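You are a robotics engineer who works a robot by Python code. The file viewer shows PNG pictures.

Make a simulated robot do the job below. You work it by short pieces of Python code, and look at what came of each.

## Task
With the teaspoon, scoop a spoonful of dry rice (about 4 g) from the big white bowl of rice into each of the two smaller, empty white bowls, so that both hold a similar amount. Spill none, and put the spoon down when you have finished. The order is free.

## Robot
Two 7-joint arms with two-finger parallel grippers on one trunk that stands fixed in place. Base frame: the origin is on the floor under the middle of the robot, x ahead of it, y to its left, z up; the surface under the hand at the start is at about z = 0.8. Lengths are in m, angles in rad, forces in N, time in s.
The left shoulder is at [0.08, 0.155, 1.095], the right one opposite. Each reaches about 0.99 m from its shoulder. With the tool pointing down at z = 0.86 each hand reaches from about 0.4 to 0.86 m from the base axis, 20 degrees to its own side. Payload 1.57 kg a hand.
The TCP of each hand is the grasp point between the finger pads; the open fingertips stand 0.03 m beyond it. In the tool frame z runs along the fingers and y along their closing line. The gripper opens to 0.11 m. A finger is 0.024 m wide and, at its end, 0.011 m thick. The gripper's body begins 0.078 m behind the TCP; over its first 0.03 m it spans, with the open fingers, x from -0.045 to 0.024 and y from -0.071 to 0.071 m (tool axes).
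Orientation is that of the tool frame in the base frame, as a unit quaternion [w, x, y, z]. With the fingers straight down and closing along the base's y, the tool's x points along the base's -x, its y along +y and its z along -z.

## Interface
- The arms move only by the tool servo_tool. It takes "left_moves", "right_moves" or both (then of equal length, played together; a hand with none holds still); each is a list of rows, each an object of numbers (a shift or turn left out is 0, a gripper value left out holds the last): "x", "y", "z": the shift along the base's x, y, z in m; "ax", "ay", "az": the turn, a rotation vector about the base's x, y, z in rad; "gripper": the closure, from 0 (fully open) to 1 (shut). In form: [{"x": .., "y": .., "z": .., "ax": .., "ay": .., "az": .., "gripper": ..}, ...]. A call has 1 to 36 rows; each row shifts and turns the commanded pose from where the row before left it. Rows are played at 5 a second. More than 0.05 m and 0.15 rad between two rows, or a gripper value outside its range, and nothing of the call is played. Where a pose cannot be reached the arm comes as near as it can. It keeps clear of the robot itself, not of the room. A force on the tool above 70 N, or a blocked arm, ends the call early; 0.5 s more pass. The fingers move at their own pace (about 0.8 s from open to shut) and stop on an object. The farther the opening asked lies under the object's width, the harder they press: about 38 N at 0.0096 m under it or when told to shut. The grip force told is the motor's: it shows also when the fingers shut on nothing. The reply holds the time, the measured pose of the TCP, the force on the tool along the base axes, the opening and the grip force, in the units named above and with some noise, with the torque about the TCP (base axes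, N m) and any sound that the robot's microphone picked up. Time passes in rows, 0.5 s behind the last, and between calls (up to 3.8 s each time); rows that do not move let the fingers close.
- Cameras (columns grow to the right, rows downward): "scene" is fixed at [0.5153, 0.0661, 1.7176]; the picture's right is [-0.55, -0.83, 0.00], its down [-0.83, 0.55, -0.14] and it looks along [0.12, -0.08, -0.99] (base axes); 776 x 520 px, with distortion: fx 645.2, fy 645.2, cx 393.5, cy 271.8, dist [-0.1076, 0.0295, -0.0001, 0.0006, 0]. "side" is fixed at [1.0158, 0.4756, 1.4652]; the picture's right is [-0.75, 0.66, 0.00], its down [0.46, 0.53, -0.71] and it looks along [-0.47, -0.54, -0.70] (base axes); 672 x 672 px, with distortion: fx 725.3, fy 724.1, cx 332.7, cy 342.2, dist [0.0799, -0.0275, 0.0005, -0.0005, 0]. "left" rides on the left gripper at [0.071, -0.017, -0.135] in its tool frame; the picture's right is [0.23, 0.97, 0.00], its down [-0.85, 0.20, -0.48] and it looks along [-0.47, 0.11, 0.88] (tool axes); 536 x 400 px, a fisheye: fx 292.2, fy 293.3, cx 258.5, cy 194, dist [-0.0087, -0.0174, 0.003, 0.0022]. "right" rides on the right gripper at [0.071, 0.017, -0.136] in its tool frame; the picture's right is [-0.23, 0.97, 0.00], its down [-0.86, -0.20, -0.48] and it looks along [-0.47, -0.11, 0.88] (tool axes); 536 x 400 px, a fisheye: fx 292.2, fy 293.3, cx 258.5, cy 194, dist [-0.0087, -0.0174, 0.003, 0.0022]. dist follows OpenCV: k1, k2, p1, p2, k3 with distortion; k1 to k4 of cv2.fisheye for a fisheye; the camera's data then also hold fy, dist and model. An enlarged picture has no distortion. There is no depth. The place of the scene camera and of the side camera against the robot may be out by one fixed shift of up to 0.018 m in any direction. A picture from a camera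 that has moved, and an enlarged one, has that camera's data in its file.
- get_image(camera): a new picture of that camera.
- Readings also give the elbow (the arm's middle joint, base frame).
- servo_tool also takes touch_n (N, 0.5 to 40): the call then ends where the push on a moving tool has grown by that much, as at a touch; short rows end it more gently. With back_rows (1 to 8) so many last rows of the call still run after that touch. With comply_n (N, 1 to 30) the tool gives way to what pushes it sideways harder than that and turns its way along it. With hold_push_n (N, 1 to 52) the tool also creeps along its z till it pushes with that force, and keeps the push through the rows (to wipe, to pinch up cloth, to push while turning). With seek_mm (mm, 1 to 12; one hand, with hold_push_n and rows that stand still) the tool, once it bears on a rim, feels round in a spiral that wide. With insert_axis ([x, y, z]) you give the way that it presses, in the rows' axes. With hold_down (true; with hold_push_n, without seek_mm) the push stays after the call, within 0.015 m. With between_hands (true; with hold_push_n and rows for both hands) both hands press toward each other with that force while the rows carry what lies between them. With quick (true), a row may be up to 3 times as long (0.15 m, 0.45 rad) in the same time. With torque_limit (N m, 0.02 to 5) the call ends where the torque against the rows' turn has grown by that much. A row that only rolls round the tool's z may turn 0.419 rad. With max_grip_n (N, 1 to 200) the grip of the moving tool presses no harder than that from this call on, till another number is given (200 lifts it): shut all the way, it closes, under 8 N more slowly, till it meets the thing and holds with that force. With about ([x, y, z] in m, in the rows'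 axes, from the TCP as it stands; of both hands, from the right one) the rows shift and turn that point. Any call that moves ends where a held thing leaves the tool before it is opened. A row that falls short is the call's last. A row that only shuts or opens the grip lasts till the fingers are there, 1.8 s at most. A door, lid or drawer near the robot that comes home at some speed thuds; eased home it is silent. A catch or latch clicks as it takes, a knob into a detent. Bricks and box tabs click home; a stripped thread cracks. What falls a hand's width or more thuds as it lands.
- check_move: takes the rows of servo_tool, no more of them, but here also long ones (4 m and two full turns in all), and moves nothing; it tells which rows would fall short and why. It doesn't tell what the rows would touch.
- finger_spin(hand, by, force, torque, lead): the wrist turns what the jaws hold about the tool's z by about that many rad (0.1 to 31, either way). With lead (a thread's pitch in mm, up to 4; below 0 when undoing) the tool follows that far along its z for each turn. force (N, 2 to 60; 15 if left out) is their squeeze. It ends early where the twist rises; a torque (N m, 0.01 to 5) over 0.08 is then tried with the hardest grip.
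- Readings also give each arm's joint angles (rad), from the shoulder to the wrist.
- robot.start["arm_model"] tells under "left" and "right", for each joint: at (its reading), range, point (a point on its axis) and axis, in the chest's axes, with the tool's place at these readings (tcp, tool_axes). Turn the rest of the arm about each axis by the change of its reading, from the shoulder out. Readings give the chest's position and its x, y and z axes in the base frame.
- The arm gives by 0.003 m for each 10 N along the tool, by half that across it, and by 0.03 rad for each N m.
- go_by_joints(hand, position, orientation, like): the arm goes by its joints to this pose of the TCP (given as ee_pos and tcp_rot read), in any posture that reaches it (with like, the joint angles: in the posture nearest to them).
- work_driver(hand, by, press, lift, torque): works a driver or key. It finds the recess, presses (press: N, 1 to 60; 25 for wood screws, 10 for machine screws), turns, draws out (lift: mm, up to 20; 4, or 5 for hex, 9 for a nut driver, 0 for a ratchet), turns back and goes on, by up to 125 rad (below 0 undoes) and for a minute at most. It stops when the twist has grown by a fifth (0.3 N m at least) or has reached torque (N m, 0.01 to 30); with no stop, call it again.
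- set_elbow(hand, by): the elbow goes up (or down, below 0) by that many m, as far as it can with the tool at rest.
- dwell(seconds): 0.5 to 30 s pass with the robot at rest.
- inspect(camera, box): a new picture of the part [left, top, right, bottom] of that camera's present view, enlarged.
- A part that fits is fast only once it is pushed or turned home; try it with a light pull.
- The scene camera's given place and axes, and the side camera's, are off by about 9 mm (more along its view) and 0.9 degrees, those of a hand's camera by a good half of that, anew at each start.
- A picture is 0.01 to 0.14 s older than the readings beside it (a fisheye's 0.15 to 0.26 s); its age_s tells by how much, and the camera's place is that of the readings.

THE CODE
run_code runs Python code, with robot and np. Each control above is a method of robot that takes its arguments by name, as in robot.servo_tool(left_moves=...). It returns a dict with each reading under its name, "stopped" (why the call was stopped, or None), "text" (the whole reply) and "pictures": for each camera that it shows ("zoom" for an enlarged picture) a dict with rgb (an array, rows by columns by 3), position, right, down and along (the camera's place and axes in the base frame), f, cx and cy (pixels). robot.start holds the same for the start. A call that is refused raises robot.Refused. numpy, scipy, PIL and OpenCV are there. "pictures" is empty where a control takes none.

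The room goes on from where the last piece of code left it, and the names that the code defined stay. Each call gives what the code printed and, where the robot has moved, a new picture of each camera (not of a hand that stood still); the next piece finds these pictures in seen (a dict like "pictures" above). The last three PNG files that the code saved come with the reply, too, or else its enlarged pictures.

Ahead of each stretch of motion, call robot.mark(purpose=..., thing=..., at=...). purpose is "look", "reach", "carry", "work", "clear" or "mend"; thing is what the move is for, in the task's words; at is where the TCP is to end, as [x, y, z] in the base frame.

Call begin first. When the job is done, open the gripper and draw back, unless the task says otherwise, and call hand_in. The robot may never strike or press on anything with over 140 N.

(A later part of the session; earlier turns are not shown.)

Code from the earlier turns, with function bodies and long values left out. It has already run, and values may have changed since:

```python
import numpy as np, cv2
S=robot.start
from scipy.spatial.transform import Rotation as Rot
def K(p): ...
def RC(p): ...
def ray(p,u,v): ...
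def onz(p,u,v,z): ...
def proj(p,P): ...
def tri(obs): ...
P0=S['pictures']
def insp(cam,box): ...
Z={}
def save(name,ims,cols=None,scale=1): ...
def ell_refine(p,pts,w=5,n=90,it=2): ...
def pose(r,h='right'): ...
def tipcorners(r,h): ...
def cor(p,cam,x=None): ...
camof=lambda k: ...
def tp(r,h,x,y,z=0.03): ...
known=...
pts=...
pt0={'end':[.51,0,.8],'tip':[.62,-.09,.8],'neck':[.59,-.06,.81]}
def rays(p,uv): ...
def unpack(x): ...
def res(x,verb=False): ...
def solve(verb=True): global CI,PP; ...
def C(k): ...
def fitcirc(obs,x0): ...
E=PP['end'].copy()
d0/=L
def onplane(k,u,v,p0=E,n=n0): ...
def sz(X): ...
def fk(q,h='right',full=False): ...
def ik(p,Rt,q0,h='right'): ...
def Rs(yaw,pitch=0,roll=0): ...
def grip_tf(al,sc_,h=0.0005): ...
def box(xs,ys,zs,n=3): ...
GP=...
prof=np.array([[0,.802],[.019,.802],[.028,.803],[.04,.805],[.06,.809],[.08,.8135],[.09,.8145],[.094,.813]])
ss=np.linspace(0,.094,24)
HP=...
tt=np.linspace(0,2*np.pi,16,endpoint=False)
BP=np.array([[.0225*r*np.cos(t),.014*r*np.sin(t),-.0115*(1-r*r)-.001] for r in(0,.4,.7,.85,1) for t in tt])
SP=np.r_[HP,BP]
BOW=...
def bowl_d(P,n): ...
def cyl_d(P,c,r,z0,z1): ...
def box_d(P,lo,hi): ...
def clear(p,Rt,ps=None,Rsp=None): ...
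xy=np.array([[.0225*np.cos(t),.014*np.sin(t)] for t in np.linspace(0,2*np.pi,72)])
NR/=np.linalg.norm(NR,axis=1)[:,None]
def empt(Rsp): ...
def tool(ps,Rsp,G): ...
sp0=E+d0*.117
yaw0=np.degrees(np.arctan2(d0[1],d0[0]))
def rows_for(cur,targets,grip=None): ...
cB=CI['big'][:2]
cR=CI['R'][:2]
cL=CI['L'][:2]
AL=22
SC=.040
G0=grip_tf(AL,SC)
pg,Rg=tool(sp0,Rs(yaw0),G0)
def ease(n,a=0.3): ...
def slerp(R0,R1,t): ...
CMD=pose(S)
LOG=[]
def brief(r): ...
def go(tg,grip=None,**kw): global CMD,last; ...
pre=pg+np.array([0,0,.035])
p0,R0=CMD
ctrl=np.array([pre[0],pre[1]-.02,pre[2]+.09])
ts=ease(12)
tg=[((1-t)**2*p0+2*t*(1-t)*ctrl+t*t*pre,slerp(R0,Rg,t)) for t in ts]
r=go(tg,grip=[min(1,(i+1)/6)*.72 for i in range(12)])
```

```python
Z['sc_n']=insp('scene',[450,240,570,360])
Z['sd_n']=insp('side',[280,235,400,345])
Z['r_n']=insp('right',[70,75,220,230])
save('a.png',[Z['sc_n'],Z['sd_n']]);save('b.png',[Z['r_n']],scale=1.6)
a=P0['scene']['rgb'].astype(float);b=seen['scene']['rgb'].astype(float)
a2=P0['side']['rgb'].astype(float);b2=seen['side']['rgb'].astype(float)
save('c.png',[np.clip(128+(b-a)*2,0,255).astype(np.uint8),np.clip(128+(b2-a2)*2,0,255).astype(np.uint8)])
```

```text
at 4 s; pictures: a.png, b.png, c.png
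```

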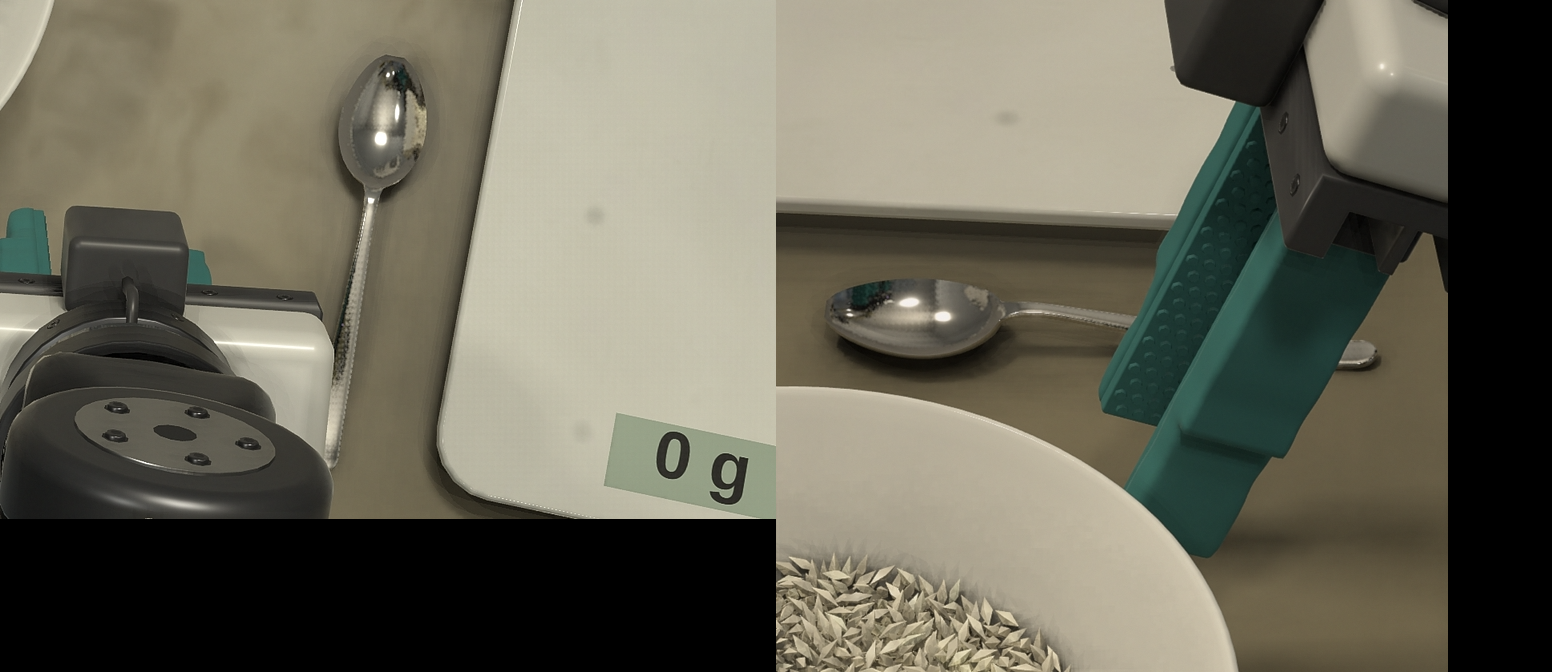

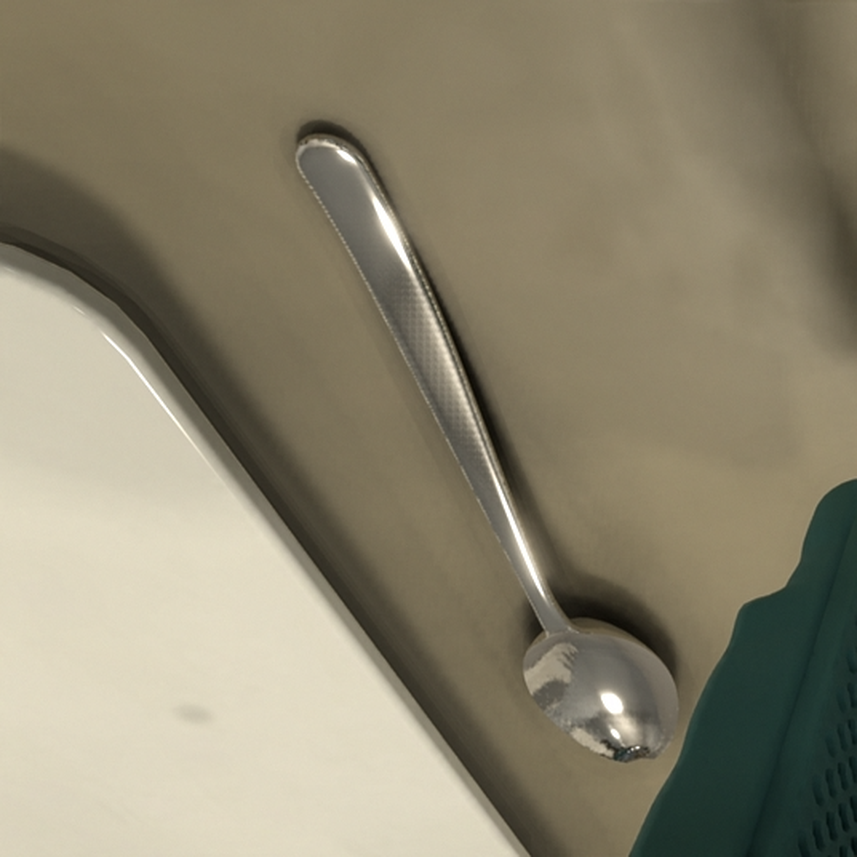

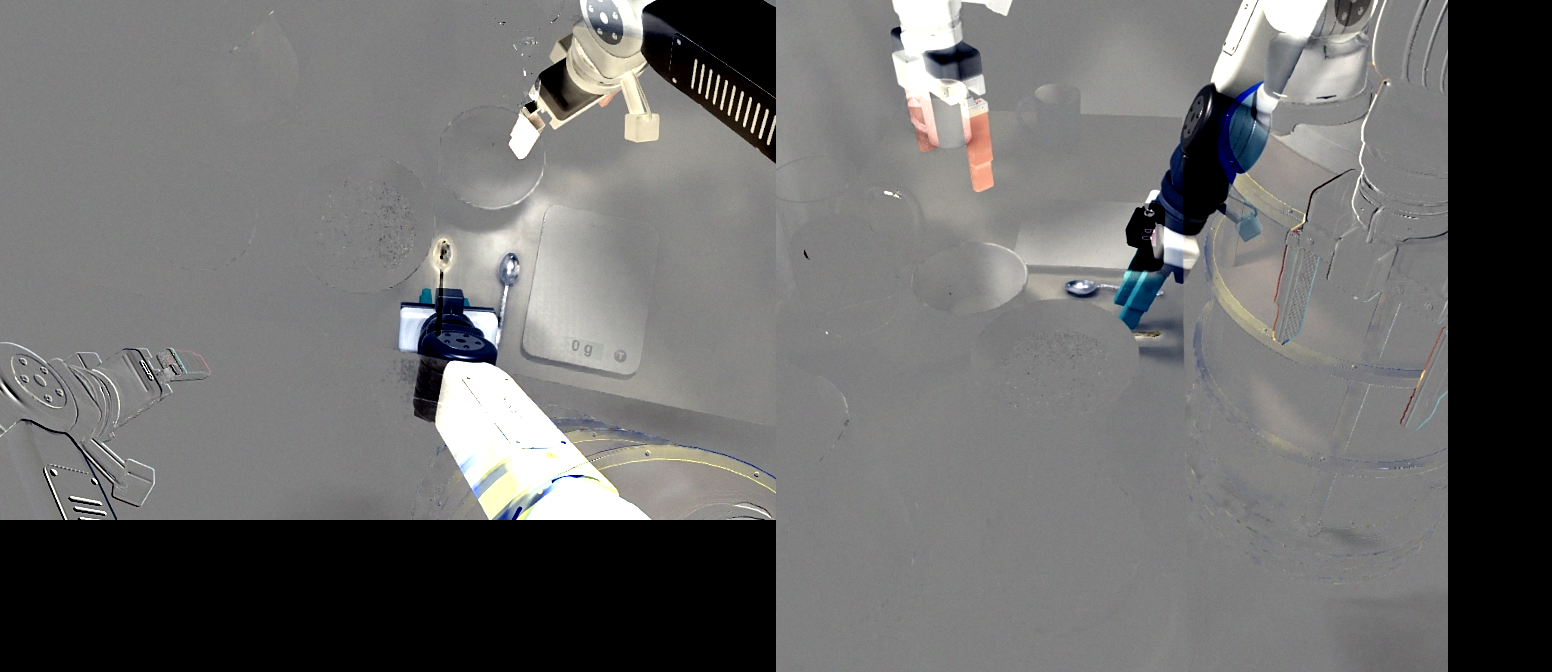

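```python
R1_=LOG[0]
pts['end2']=[('sd_n',1378-776,353),('r_n',318/1.6,138/1.6),('sd_pre',1073-672,274)]
pts['tip2']=[('sd_n',827-776,308),('r_n',636/1.6,760/1.6),('sc_n',393,55)]
pts['neck2']=[('sd_n',1002-776,311),('r_n',559/1.6,632/1.6),('sc_n',373,188)]
pts['dot']=[('sd_n',1005-776,118),('r_n',193/1.6,713/1.6),('sc_n',595,215)]
pt0.update({'end2':[.46,-.08,.8],'tip2':[.56,-.16,.81],'neck2':[.53,-.13,.81],'dot':[.48,-.17,.815]})
w=R1_['right_width']/2
known+=[('sd_pre',(820-672,329),tp(R1_,'right',-.012,-w),.001),('r_pre',(176,194),tp(R1_,'right',.012,-w),.001),('r_pre',(317,161),tp(R1_,'right',.012,w),.001)]
solve()
E2=PP['end2'];T2=PP['tip2'];d2=T2-E2;d2[2]=0;print(np.linalg.norm(d2));d2/=np.linalg.norm(d2);n2=np.array([-d2[1],d2[0],0])
yaw2=np.degrees(np.arctan2(d2[1],d2[0]));print(yaw2)
def sz2(X): return round(float((X-E2)@d2),4),round(float((X-E2)@n2),4),round(float(X[2]),4)
print('scale edge',[sz2(onz(C('sc_n'),u,v,.815)) for u,v in[(514,0),(478,200),(438,430)]])
print('handle',[sz2(onz(C('sc_n'),u,v,z)) for u,v,z in[(333,466,.802),(349,340,.805),(360,265,.81),(369,210,.814)]])
print('handle r',[sz2(onplane('r_n',u/1.6,v/1.6,E2,n2)) for u,v in[(330,165),(365,230),(400,300),(440,380),(480,465),(520,550),(548,610)]])
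```

```text
sd_fr [ 0.2409 -0.3516  0.39  ]
sd_fr [-0.7997  0.0943  0.5154]
sd_fr [ 0.7517 -1.5593  1.6078]
sd_fl [ 0.3705  0.7963 -0.7836]
sd_fl [-0.6818  0.927   0.1681]
sd_fl [ 0.2815 -1.0131  0.0226]
sc_fl [-0.7664  3.063   0.6945]
sc_fr [ 0.0799  0.993  -0.4948]
sc_fr [-0.2215 -5.2962  1.8163]
r_f [-0.0936 -0.2202  0.0622]
r_f [ 0.5224 -0.273   0.3642]
r_f [ 0.228  -1.7444 -0.3066]
r_f [ 2.6954 -0.7627  1.078 ]
l_f [-0.1397  1.9274 -0.5728]
l_f [2.6133 0.6263 1.0852]
l_f [-0.6402 -0.5198 -0.4432]
l_f [ 0.4872 -0.8616 -0.1174]
sd_pre [ 0.6277  0.3705 -0.7991]
r_pre [ 0.7058  2.0655 -1.0924]
r_pre [-0.4837  0.6522 -0.6723]
end sc_sp [ 0.0961  0.4013 -0.0304]
end sd_big [-0.0075  0.0356 -0.02  ]
end r_big [-0.0171 -0.1829 -0.1122]
end l_w [-0.0711 -0.2142  0.1613]
tip sc_sp [ 0.6682 -0.0219  0.0844]
tip r_sp [-0.6658  0.0347 -0.0863]
neck sc_sp [0.2503 0.0366 0.0152]
neck r_sp [-0.3141 -0.0272 -0.0276]
neck l_big [ 0.051  -0.0087  0.0126]
end2 sd_n [-0.0242 -0.0999  0.1022]
end2 r_n [-0.036   0.2645 -0.1817]
end2 sd_pre [ 0.061  -0.1542  0.072 ]
tip2 sd_n [ 0.0789 -0.1821  0.1191]
tip2 r_n [ 0.5982  0.3408 -0.1093]
tip2 sc_n [-0.8431 -0.1171 -0.0076]
neck2 sd_n [-0.2298  0.078   0.1069]
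neck2 r_n [ 0.2316  0.2265 -0.1704]
neck2 sc_n [ 0.0012 -0.3194  0.0674]
dot sd_n [ 0.0333  0.1474 -0.1785]
dot r_n [ 0.0054 -0.1086  0.1656]
dot sc_n [-0.038  -0.0373  0.0119]
sc_big big 0.15071426187989065 0.2625028636702351
sc_R R 0.17926335860966477 0.32608103609781564
sc_L L 0.23704166800112264 0.3636661670796467
sd_big big 0.01745091384267245 0.2059310564689151
sd_R R -0.19216290594880583 0.19772360338246386
sd_L L -0.08136621040223159 0.2261875597005795
r_big big -0.050933812403643565 0.2502459840858294
r_big L -0.2982259912545418 0.6744671518235276
r_R R -0.06926165286062627 0.17496415882521374
l_big big -0.039717911116408544 0.18892652873881208
{'scene': array([ 0.0026, -0.0054,  0.0014,  0.0025,  0.0053,  0.0041]), 'side': array([-0.0148,  0.0067, -0.0044, -0.0067, -0.0003,  0.0058]), 'right': array([ 0.0017,  0.0051, -0.0059,  0.0073,  0.001 , -0.0041]), 'left': array([ 0.0043,  0.0007,  0.0044, -0.0019,  0.0034, -0.002 ])}
{'big': array([ 0.6947, -0.0021,  0.8846,  0.0931]), 'R': array([ 0.6802, -0.1993,  0.8678,  0.0727]), 'L': array([0.8247, 0.1756, 0.8674, 0.0728])}
{'end': array([ 0.5172, -0.0077,  0.802 ]), 'tip': array([ 0.6284, -0.091 ,  0.8125]), 'neck': array([ 0.5917, -0.0636,  0.8131]), 'end2': array([ 0.4578, -0.0636,  0.8042]), 'tip2': array([ 0.5566, -0.1609,  0.8114]), 'neck2': array([ 0.5245, -0.1303,  0.8123]), 'dot': array([ 0.4775, -0.1843,  0.818 ])}
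0.13871185885619078
-44.55041867524609
scale edge [(0.1646, -0.0349, 0.815), (0.0965, -0.0344, 0.815), (0.02, -0.0344, 0.815)]
handle [(0.0026, -0.005, 0.802), (0.044, -0.0025, 0.805), (0.0685, -0.001, 0.81), (0.0864, -0.0002, 0.814)]
handle r [(0.0036, -0.0, 0.8054), (0.0135, -0.0, 0.8055), (0.0246, -0.0, 0.8064), (0.0387, -0.0, 0.8075), (0.0547, -0.0, 0.8095), (0.0727, -0.0, 0.8119), (0.0867, 0.0, 0.8138)]
at 4 s; pictures: none, as the robot has not moved
```

```python
cands=[onz(C('sd_n'),1378-776,353,.8025),onz(C('r_n'),318/1.6,138/1.6,.8025),onz(C('sc_n'),331,467,.802)]
print(cands)
Hs=np.array([onz(C('sc_n'),u,v,z) for u,v,z in[(349,340,.805),(360,265,.81),(369,210,.814),(373,188,.8125),(393,55,.812)]]+cands+[T2,PP['neck2']])
m=Hs[:,:2].mean(0);u_,s_,vt=np.linalg.svd(Hs[:,:2]-m);d2=np.r_[vt[0]*np.sign(vt[0][0]),0];n2=np.array([-d2[1],d2[0],0])
print('lat',(Hs[:,:2]-m)@n2[:2]);yaw2=np.degrees(np.arctan2(d2[1],d2[0]));print(yaw2)
Tt=np.r_[m,0]+d2*((T2[:2]-m)@d2[:2]);E2=Tt-.139*d2
sp2=E2+d2*.117;sp2[2]=.8125
pg,Rg=tool(sp2,Rs(yaw2),G0);print('grasp',pg,'sp2',sp2)
pre=pg+[0,0,.018]
p0,R0=CMD;ctrl=np.array([pre[0],pre[1],p0[2]+.004])
tg=[((1-t)**2*p0+2*t*(1-t)*ctrl+t*t*pre,slerp(R0,Rg,min(1,t*1.3))) for t in ease(6)]
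print(robot.check_move(right_moves=rows_for(CMD,tg))['text'])
robot.mark(purpose='reach',thing='teaspoon',at=pg.tolist())
r=go(tg,grip=[.80]*6)
Z['r_p2']=insp('right',[190,100,330,240])
Z['sd_p2']=insp('side',[285,220,405,340])
save('a.png',[Z['r_p2'],Z['sd_p2']])
```

```text
[array([ 0.4564, -0.0648,  0.8025]), array([ 0.4578, -0.0652,  0.8025]), array([ 0.4562, -0.0683,  0.802 ])]
lat [-0.0009  0.0001  0.0006  0.0001  0.0003  0.0008  0.0014 -0.0019 -0.0004
 -0.0001]
-43.30837448211155
grasp [ 0.4848 -0.0926  0.8328] sp2 [ 0.5409 -0.1455  0.8125]
every row is in reach
err [-1.1153  0.0475  0.3892] [ 0.1622 -0.0076  0.0762]
t 5.2 stopped None pos [0.4837, -0.0926, 0.8512] F [-0.7, -0.5, -0.4] T [-0.01, 0.02, 0.03] w 0.022 g 0.0 q [-0.96, 0.761, -0.719, 2.358, -0.4, 0.063, 1.548]
at 5 s; pictures: scene, right, side, a.png
```

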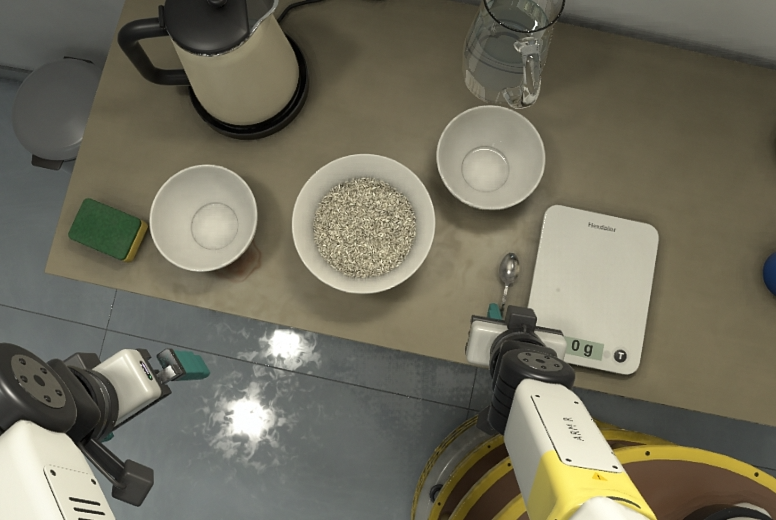

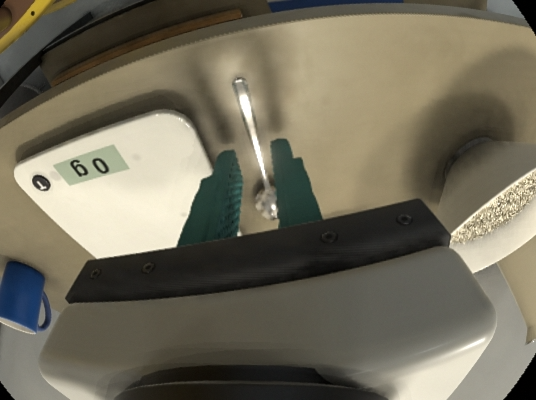

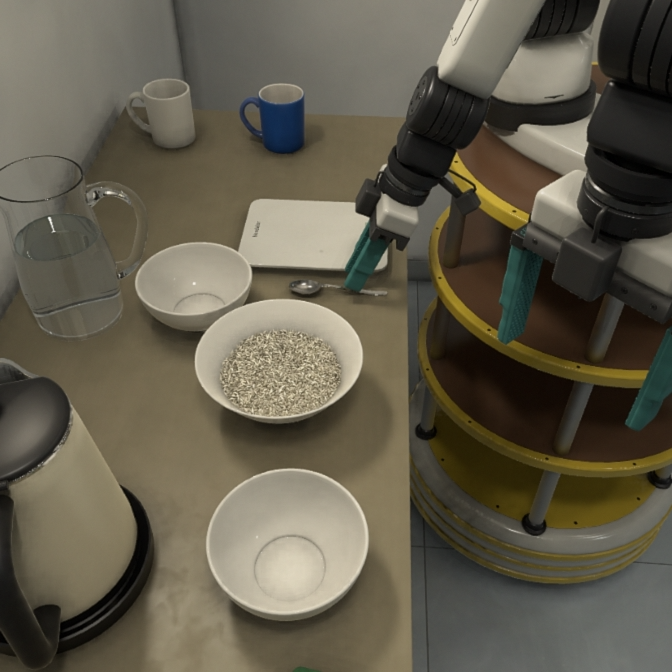

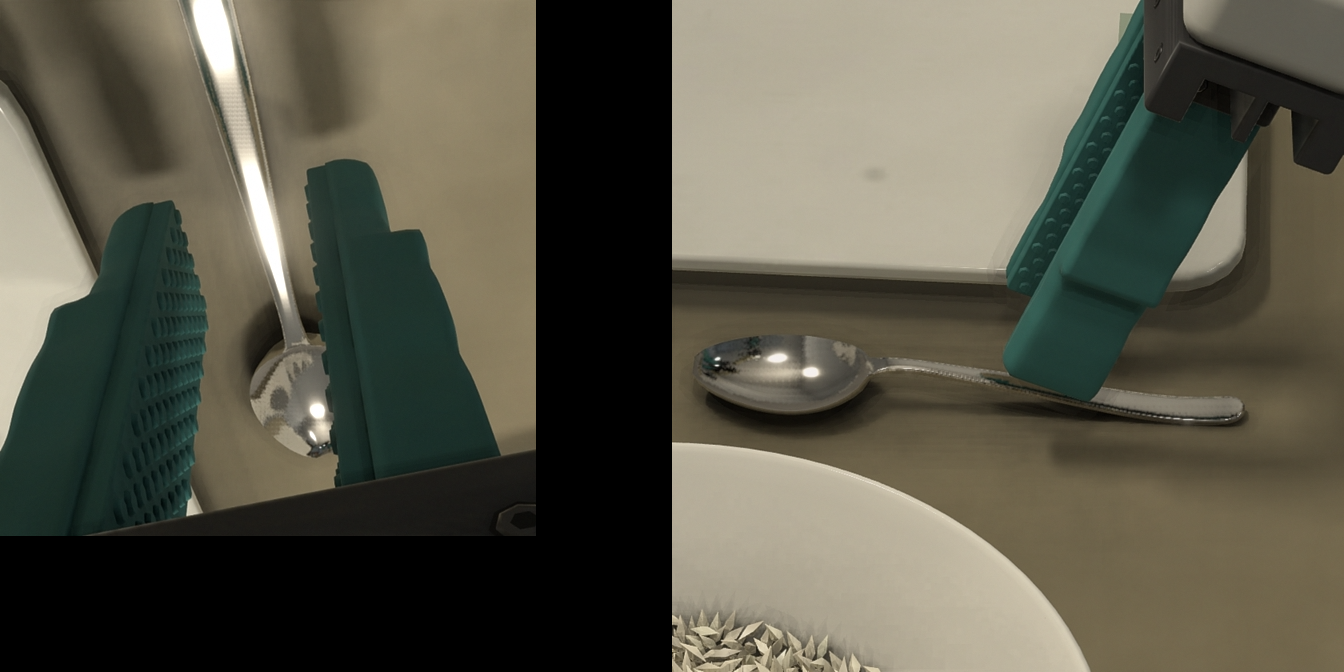

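```python
pc,Rc=pose(last)
for u,v,z in[(208,5,.8035),(232,105,.8065),(262,215,.811),(286,305,.8145),(318,456,.812)]:
    X=onz(C('r_p2'),u,v,z);print(Rc.T@(X-pc),(X-E2)@d2)
for u,v in[(172,201),(306,169)]:
    o,d=rays(C('r_p2'),(u,v));o=Rc.T@(o-pc);d=Rc.T@d[0];print('finger',o+d*(.03-o[2])/d[2])
print([onplane('sd_p2',u-672,v,E2,n2) for u,v in[(1243,408),(1200,410),(1150,406),(1000,379),(900,364),(868,367),(695,365)]])
```

```text
[0.0415 0.0014 0.0347] 0.013454696924235834
[0.0237 0.0008 0.0386] 0.03141200434808603
[0.0012 0.0008 0.0428] 0.05385641709411598
[-0.0204  0.0007  0.0478] 0.07578028793122396
[-0.074  -0.0028  0.072 ] 0.1345335826640933
finger [ 0.0122 -0.0126  0.03  ]
finger [0.0124 0.0112 0.03  ]
[array([ 0.4564, -0.0658,  0.8021]), array([ 0.4642, -0.0732,  0.801 ]), array([ 0.4734, -0.0819,  0.8019]), array([ 0.501 , -0.1079,  0.8094]), array([ 0.5193, -0.1251,  0.8134]), array([ 0.5251, -0.1307,  0.8121]), array([ 0.5568, -0.1605,  0.8113])]
at 5 s; pictures: none, as the robot has not moved
```

```python
p0,R0=CMD
dz=np.cumsum([.004,.005,.004,.002,.0015,.001,.001,.001,.001,.001,.001])
tg=[(p0+n2*.0012*min(1,(i+1)/2)-[0,0,z],R0) for i,z in enumerate(dz)]
r=go(tg,touch_n=3)
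print(r['text'])
Z['sd_p3']=insp('side',[285,220,405,340]);Z['r_p3']=insp('right',[190,100,330,240])
save('a.png',[Z['r_p3'],Z['sd_p3']])
```

```text
err [-0.6384 -0.7257  4.1892] [ 0.1622 -0.0076  0.0762]
t 7.5 stopped stopped in row 9 (right hand): the force on the tool changed by as much as was asked; the commanded pose now lies on the row's line, as far along as the tool got pos [0.485, -0.0925, 0.8325] F [0.1, -0.2, -0.1] T [-0.01, 0.06, -0.02] w 0.022 g 0.1 q [-0.944, 0.82, -0.703, 2.349, -0.382, 0.017, 1.555]
time_s: 7.5
left_ee_pos: [0.6249, 0.2984, 1.071]
left_tcp_rot: [0.0, 0.0, 1.0, -0.001]
left_wrist_force: [0.8, 0.4, 0.0]
left_ft_torque: [0.03, 0.0, -0.01]
left_width: 0.1097
left_grasp_force: 0.1
left_joint angles: [0.159, 0.473, -0.047, 1.47, -0.147, 1.171, -0.145]
left_elbow: [0.2907, 0.2425, 1.4168]
right_ee_pos: [0.485, -0.0925, 0.8325]
right_tcp_rot: [0.177, 0.362, 0.913, -0.069]
right_wrist_force: [0.1, -0.2, -0.1]
right_ft_torque: [-0.01, 0.06, -0.02]
right_width: 0.022
right_grasp_force: 0.1
right_joint angles: [-0.944, 0.82, -0.703, 2.349, -0.382, 0.017, 1.555]
right_elbow: [0.2802, 0.0388, 1.3763]
right joints allow a turn about the tool's z of: [3.142, -5.585]
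chest position: [0.0838, 0.0019, 1.095]
chest axes: [[1.0, 0.0, -0.0032], [0.0, 1.0, -0.0009], [0.0032, 0.0009, 1.0]]
stopped in row 9 (right hand): the force on the tool changed by as much as was asked; the commanded pose now lies on the row's line, as far along as the tool got
at 8 s; pictures: scene, right, side, a.png
```

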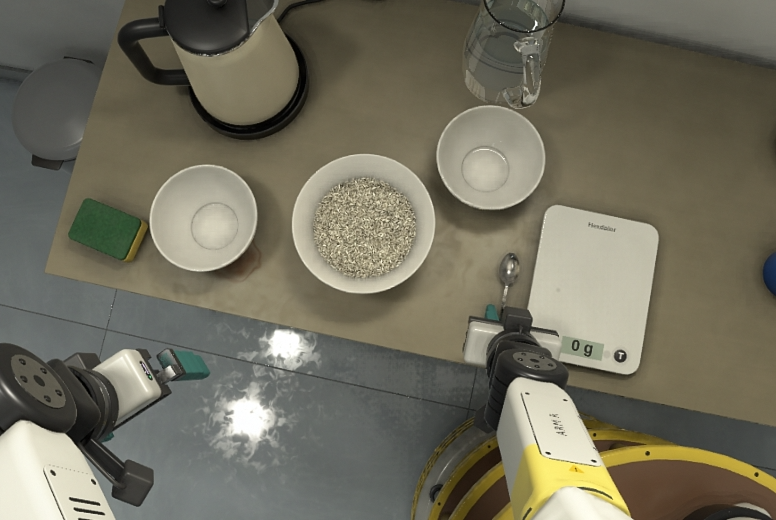

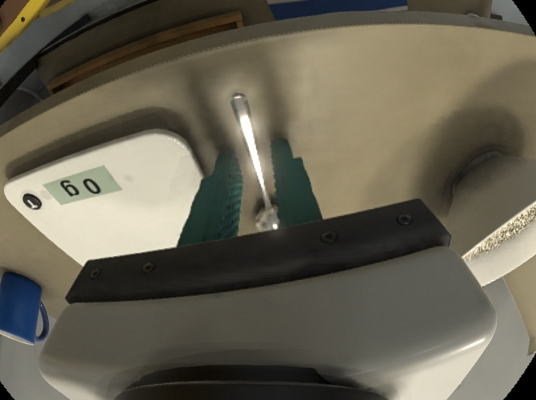

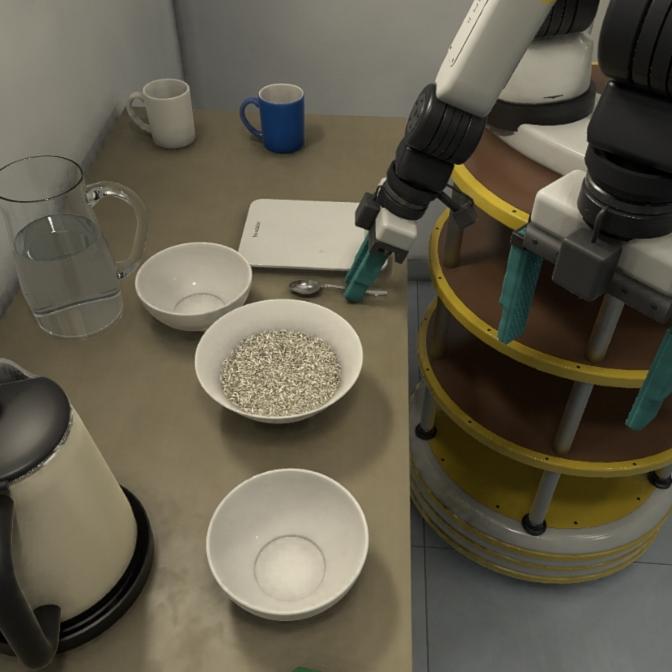

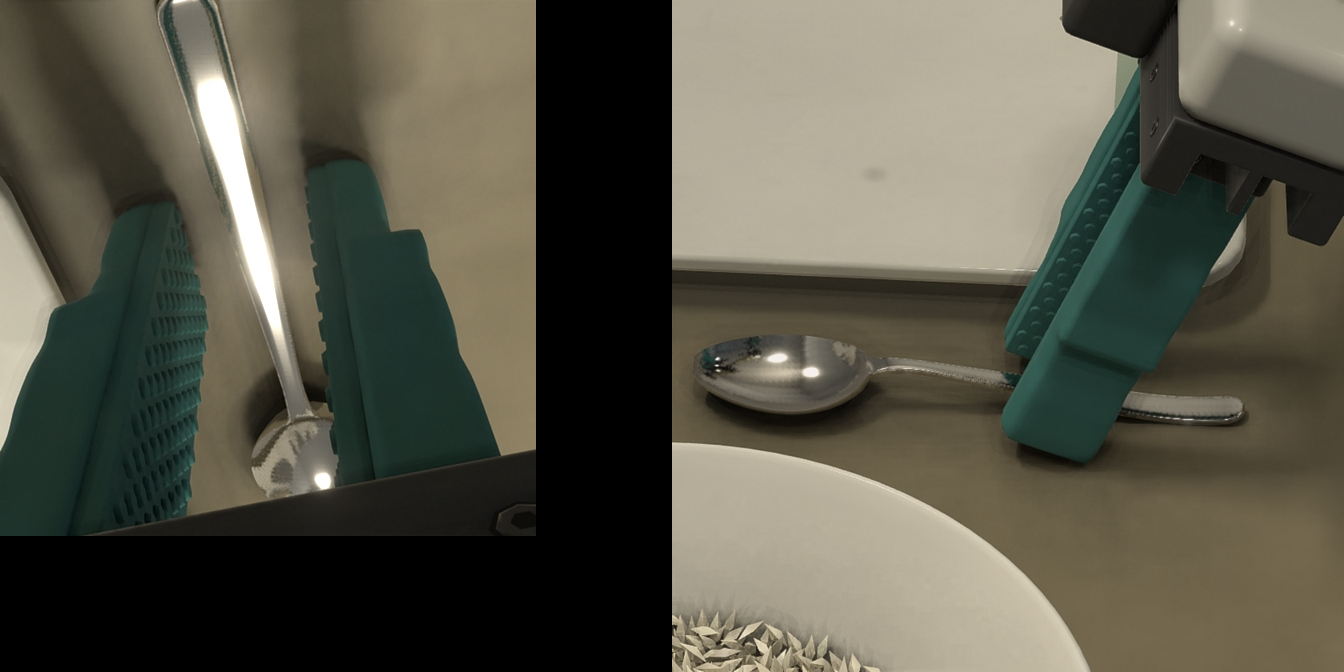

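```python
CMD=(CMD[0],R0)
r=go([CMD]*4,grip=[.88,.94,1,1],max_grip_n=30)
Z['sd_p4']=insp('side',[285,220,405,340]);Z['r_p4']=insp('right',[190,100,330,240]);Z['sc_p4']=insp('scene',[450,240,570,360])
save('a.png',[Z['r_p4'],Z['sd_p4'],Z['sc_p4']])
```

```text
err [-1.7  1.7  0.4] [-0.1302  0.2295  0.1117]
t 8.7 stopped None pos [0.4833, -0.0908, 0.8329] F [-0.4, -0.2, 0.3] T [-0.04, 0.01, -0.01] w 0.0065 g 28.6 q [-0.944, 0.82, -0.7, 2.346, -0.38, 0.024, 1.555]
at 9 s; pictures: scene, right, side
```

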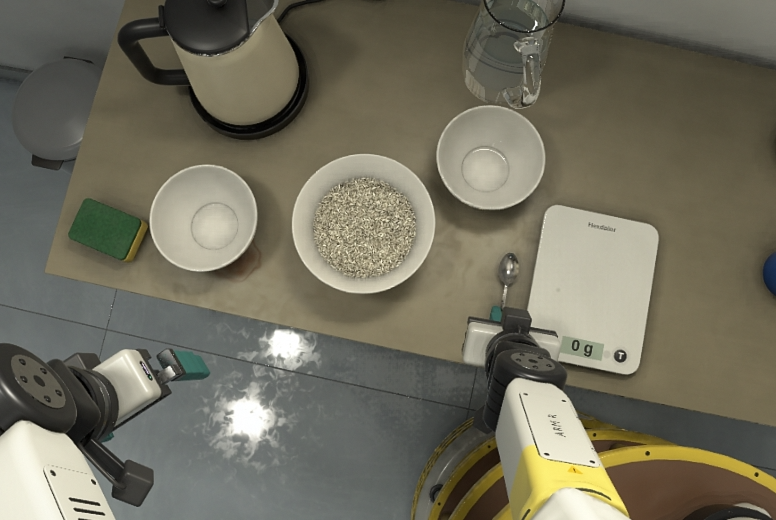

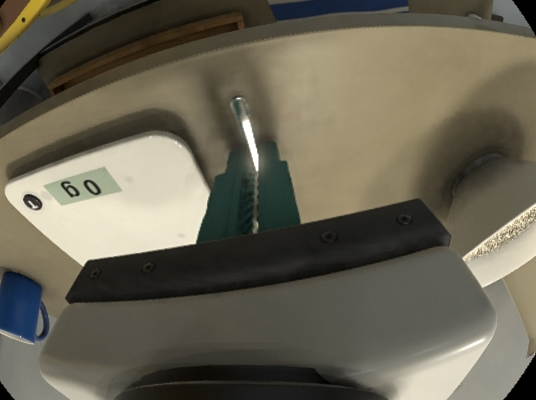

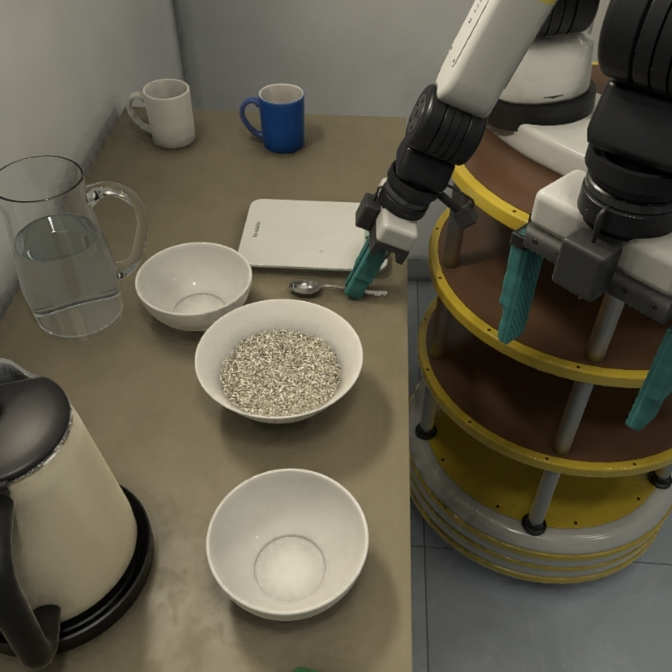

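View /workdir/runs/start0/a.png

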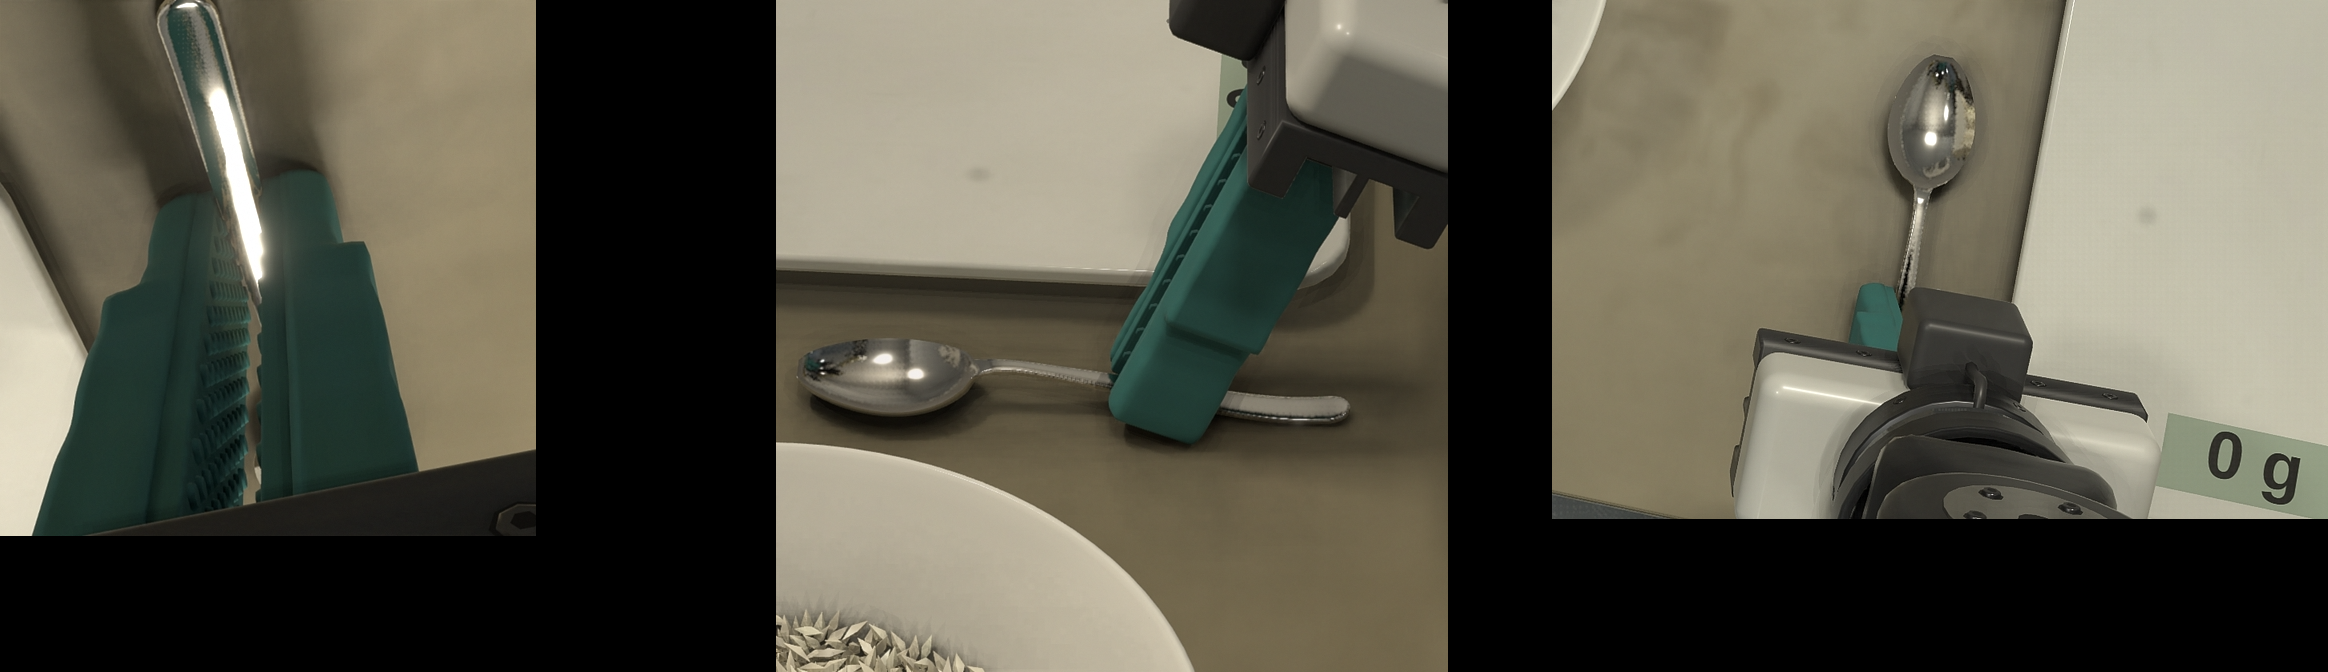

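```python
pc,Rc=CMD
tipg=tri([(C('sd_p4'),797-776,371),(C('sc_p4'),1942-1552,55)])[0];neckg=tri([(C('sd_p4'),977-776,370),(C('sc_p4'),1924-1552,188)])[0]
print(tipg,neckg)
dd=tipg-neckg;yawg=np.degrees(np.arctan2(dd[1],dd[0]));print(yawg,np.degrees(np.arcsin(-dd[2]/np.linalg.norm(dd))))
spg=(tipg+neckg)/2;Rsg=Rs(yaw2+.5)
G=(Rsg.T@(pc-spg),Rsg.T@Rc);print(G[0],G0[0])
GRASP=(pc.copy(),Rc.copy(),spg.copy(),Rsg.copy())
cB=CI['big'][:2];cR=CI['R'][:2];cL=CI['L'][:2]
def spoon_of(t): 
    Rsp=t[1]@G[1].T;return t[0]-Rsp@G[0],Rsp
def bez(Pp,t):
    Pp=[np.array(p,float) for p in Pp]
    while len(Pp)>1:Pp=[a*(1-t)+b*t for a,b in zip(Pp,Pp[1:])]
    return Pp[0]
def report(sps,show=True):
    tg=[tool(ps,Rr,G) for ps,Rr in sps];prev=CMD;q=last['right_joint angles']
    for (ps,Rr),t in zip(sps,tg):
        q,e=ik(*t,q)
        if show:print(ps,'tilt %.0f'%np.degrees(np.arccos(Rr[2,2])),'d %.3f a %.3f'%(np.linalg.norm(t[0]-prev[0]),Rot.from_matrix(t[1]@prev[1].T).magnitude()),clear(*t,ps,Rr),q.round(2),'' if e<1e-3 else e)
        prev=t
    return tg
YS=15.;dS=Rs(YS)[:,0]
def bp(x,z,y=0,yaw=None):
    Ry=Rs(YS if yaw is None else yaw);return np.r_[cB,z]+Ry[:,0]*x+Ry[:,1]*y
entry=bp(-.034,.886)
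sm=lambda x:(lambda u:u*u*(3-2*u))(np.clip(x,0,1))
ts=ease(16)
sps=[(bez([spg,spg+[0,0,.14],bp(-.09,.99,-.02),entry],t),Rs(yaw2+.5+(YS-yaw2-.5)*sm((t-.03)/.95),48*sm((t-.12)/.88))) for t in ts]
tg=report(sps)
print(robot.check_move(right_moves=rows_for(CMD,tg))['text'])
```

```text
[ 0.558  -0.1602  0.8102] [ 0.5246 -0.1297  0.8115]
-42.42016585814318 1.6918722773823052
[-0.0769  0.0002  0.0216] [-0.0771  0.      0.0203]
[ 0.5413 -0.1449  0.8148] tilt 0 d 0.004 a 0.000 {'g_bowl': 0.079, 's_bowl': 0.07, 'obst': 0.27, 'left': 0.212} [-0.94  0.81 -0.7   2.34 -0.39  0.04  1.55] 
[ 0.5416 -0.1445  0.8261] tilt 0 d 0.011 a 0.000 {'g_bowl': 0.085, 's_bowl': 0.067, 'obst': 0.27, 'left': 0.211} [-0.94  0.77 -0.71  2.34 -0.39  0.07  1.54] 
[ 0.5427 -0.1429  0.844 ] tilt 0 d 0.018 a 0.009 {'g_bowl': 0.096, 's_bowl': 0.061, 'obst': 0.27, 'left': 0.208} [-0.96  0.72 -0.72  2.34 -0.4   0.12  1.53] 
[ 0.5457 -0.1388  0.8666] tilt 0 d 0.023 a 0.034 {'g_bowl': 0.106, 's_bowl': 0.055, 'obst': 0.271, 'left': 0.206} [-0.97  0.65 -0.73  2.34 -0.43  0.17  1.49] 
[ 0.5517 -0.1308  0.8916] tilt 2 d 0.028 a 0.082 {'g_bowl': 0.106, 's_bowl': 0.056, 'obst': 0.272, 'left': 0.209} [-0.92  0.53 -0.67  2.33 -0.47  0.26  1.4 ] 
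[ 0.5604 -0.1193  0.9133] tilt 6 d 0.028 a 0.132 {'g_bowl': 0.104, 's_bowl': 0.065, 'obst': 0.266, 'left': 0.213} [-0.73  0.41 -0.49  2.27 -0.44  0.39  1.2 ] 
[ 0.571  -0.1057  0.9294] tilt 12 d 0.026 a 0.165 {'g_bowl': 0.105, 's_bowl': 0.067, 'obst': 0.245, 'left': 0.217} [-0.51  0.36 -0.28  2.17 -0.31  0.55  0.9 ] 
[ 0.5833 -0.0905  0.94  ] tilt 19 d 0.024 a 0.184 {'g_bowl': 0.106, 's_bowl': 0.059, 'obst': 0.22, 'left': 0.219} [-0.37  0.38 -0.16  2.03 -0.19  0.74  0.62] 
[ 0.5967 -0.0745  0.9446] tilt 26 d 0.023 a 0.189 {'g_bowl': 0.104, 's_bowl': 0.051, 'obst': 0.197, 'left': 0.216} [-0.29  0.45 -0.09  1.86 -0.12  0.94  0.41] 
[ 0.6108 -0.0585  0.9433] tilt 33 d 0.023 a 0.180 {'g_bowl': 0.098, 's_bowl': 0.044, 'obst': 0.18, 'left': 0.208} [-0.26  0.56 -0.05  1.67 -0.1   1.15  0.27] 
[ 0.6253 -0.043   0.9358] tilt 40 d 0.024 a 0.156 {'g_bowl': 0.088, 's_bowl': 0.038, 'obst': 0.173, 'left': 0.188} [-0.25  0.69 -0.02  1.47 -0.11  1.33  0.17] 
[ 0.6388 -0.0298  0.923 ] tilt 44 d 0.024 a 0.112 {'g_bowl': 0.075, 's_bowl': 0.036, 'obst': 0.175, 'left': 0.168} [-0.25  0.81 -0.01  1.3  -0.13  1.47  0.11] 
[ 0.6492 -0.0206  0.9091] tilt 47 d 0.020 a 0.057 {'g_bowl': 0.063, 's_bowl': 0.036, 'obst': 0.177, 'left': 0.157} [-0.26  0.89 -0.    1.18 -0.14  1.54  0.09] 
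[ 0.6563 -0.0149  0.897 ] tilt 48 d 0.015 a 0.021 {'g_bowl': 0.053, 's_bowl': 0.035, 'obst': 0.159, 'left': 0.151} [-0.26  0.95  0.    1.12 -0.14  1.57  0.08] 
[ 0.6605 -0.0118  0.8888] tilt 48 d 0.010 a 0.004 {'g_bowl': 0.046, 's_bowl': 0.034, 'obst': 0.15, 'left': 0.149} [-0.26  0.98  0.    1.09 -0.14  1.58  0.08] 
[ 0.6618 -0.0109  0.886 ] tilt 48 d 0.003 a 0.000 {'g_bowl': 0.044, 's_bowl': 0.034, 'obst': 0.148, 'left': 0.149} [-0.26  0.98  0.    1.08 -0.14  1.58  0.08] 
every row is in reach
at 9 s; pictures: scene, side
```

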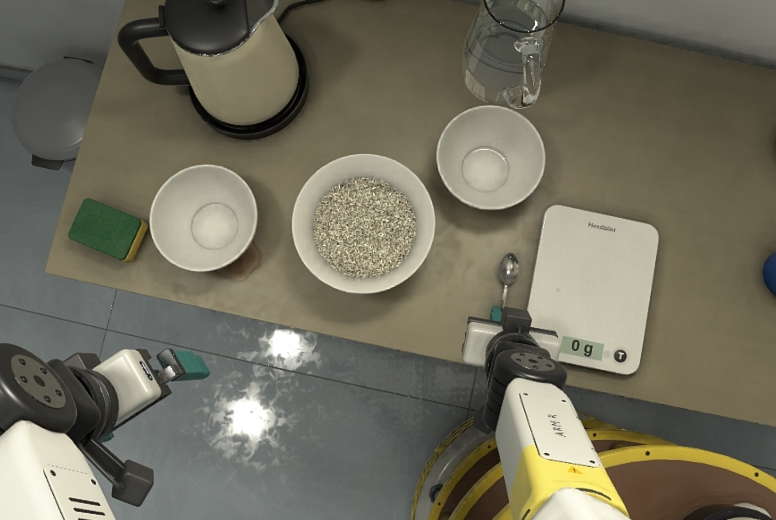

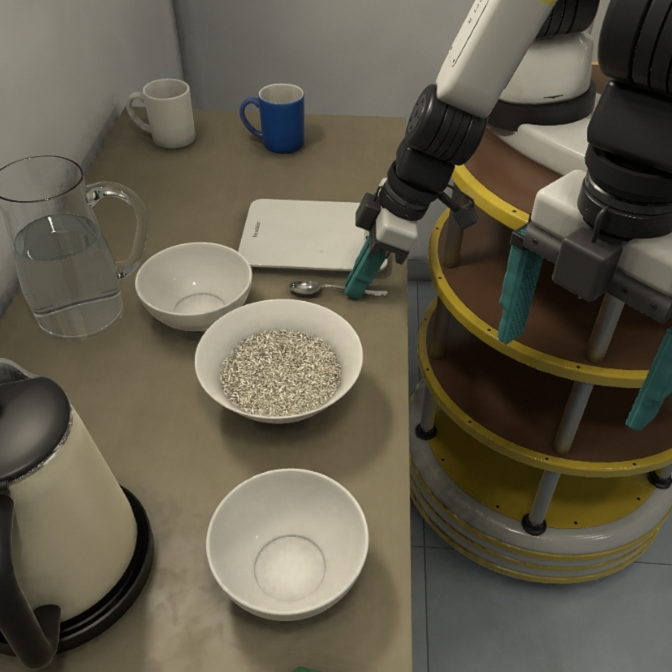

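```python
ts=ease(21,.22)
sps=[(bez([spg,spg+[0,0,.13],bp(-.09,.98,-.02),entry],t),Rs(yaw2+.5+(YS-yaw2-.5)*sm((t-.02)/.98),48*sm((t-.08)/.92))) for t in ts]
tg=report(sps,False)
print(max(Rot.from_matrix(a[1]@b[1].T).magnitude() for a,b in zip(tg,tg[1:])),min(clear(*t,*s)['s_bowl'] for t,s in zip(tg,sps)))
robot.mark(purpose='carry',thing='teaspoon to the big bowl of rice',at=tg[-1][0].tolist())
r=go(tg)
def look(cam,P,half):
    p=cor(robot.get_image(camera=cam)['pictures'][cam],cam);u,v=proj(p,P)[0];H,W=p['rgb'].shape[:2]
    z=insp(cam,[int(max(0,u-half)),int(max(0,v-half)),int(min(W,u+half)),int(min(H,v+half))]);return cor(z,cam)
RIM=np.array([[.0225*np.cos(t),.014*np.sin(t),0] for t in np.linspace(0,2*np.pi,40)])
def overlay(p,ps,Rr):
    im=p['rgb'].copy()
    for q in proj(p,ps+np.r_[RIM,HP[::4]]@Rr.T): cv2.circle(im,(int(round(q[0])),int(round(q[1]))),1,(255,0,0),-1)
    return im
ps,Rr=spoon_of(pose(last))
V=[look('side',ps+[0,0,.02],60),look('left',ps+[0,0,.02],40)]
save('a.png',[overlay(v,ps,Rr) for v in V])
```

```text
0.1252362614557688 0.033
err [0.5946 0.8117 0.4737] [-0.0871  0.0087 -0.2962]
t 13.1 stopped None pos [0.6282, -0.019, 0.9581] F [-0.5, 0.3, -0.3] T [-0.01, -0.02, 0.03] w 0.0064 g 28.6 q [-0.271, 0.967, -0.016, 1.107, -0.127, 1.562, 0.079]
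at 13 s; pictures: scene, right, side, a.png
```

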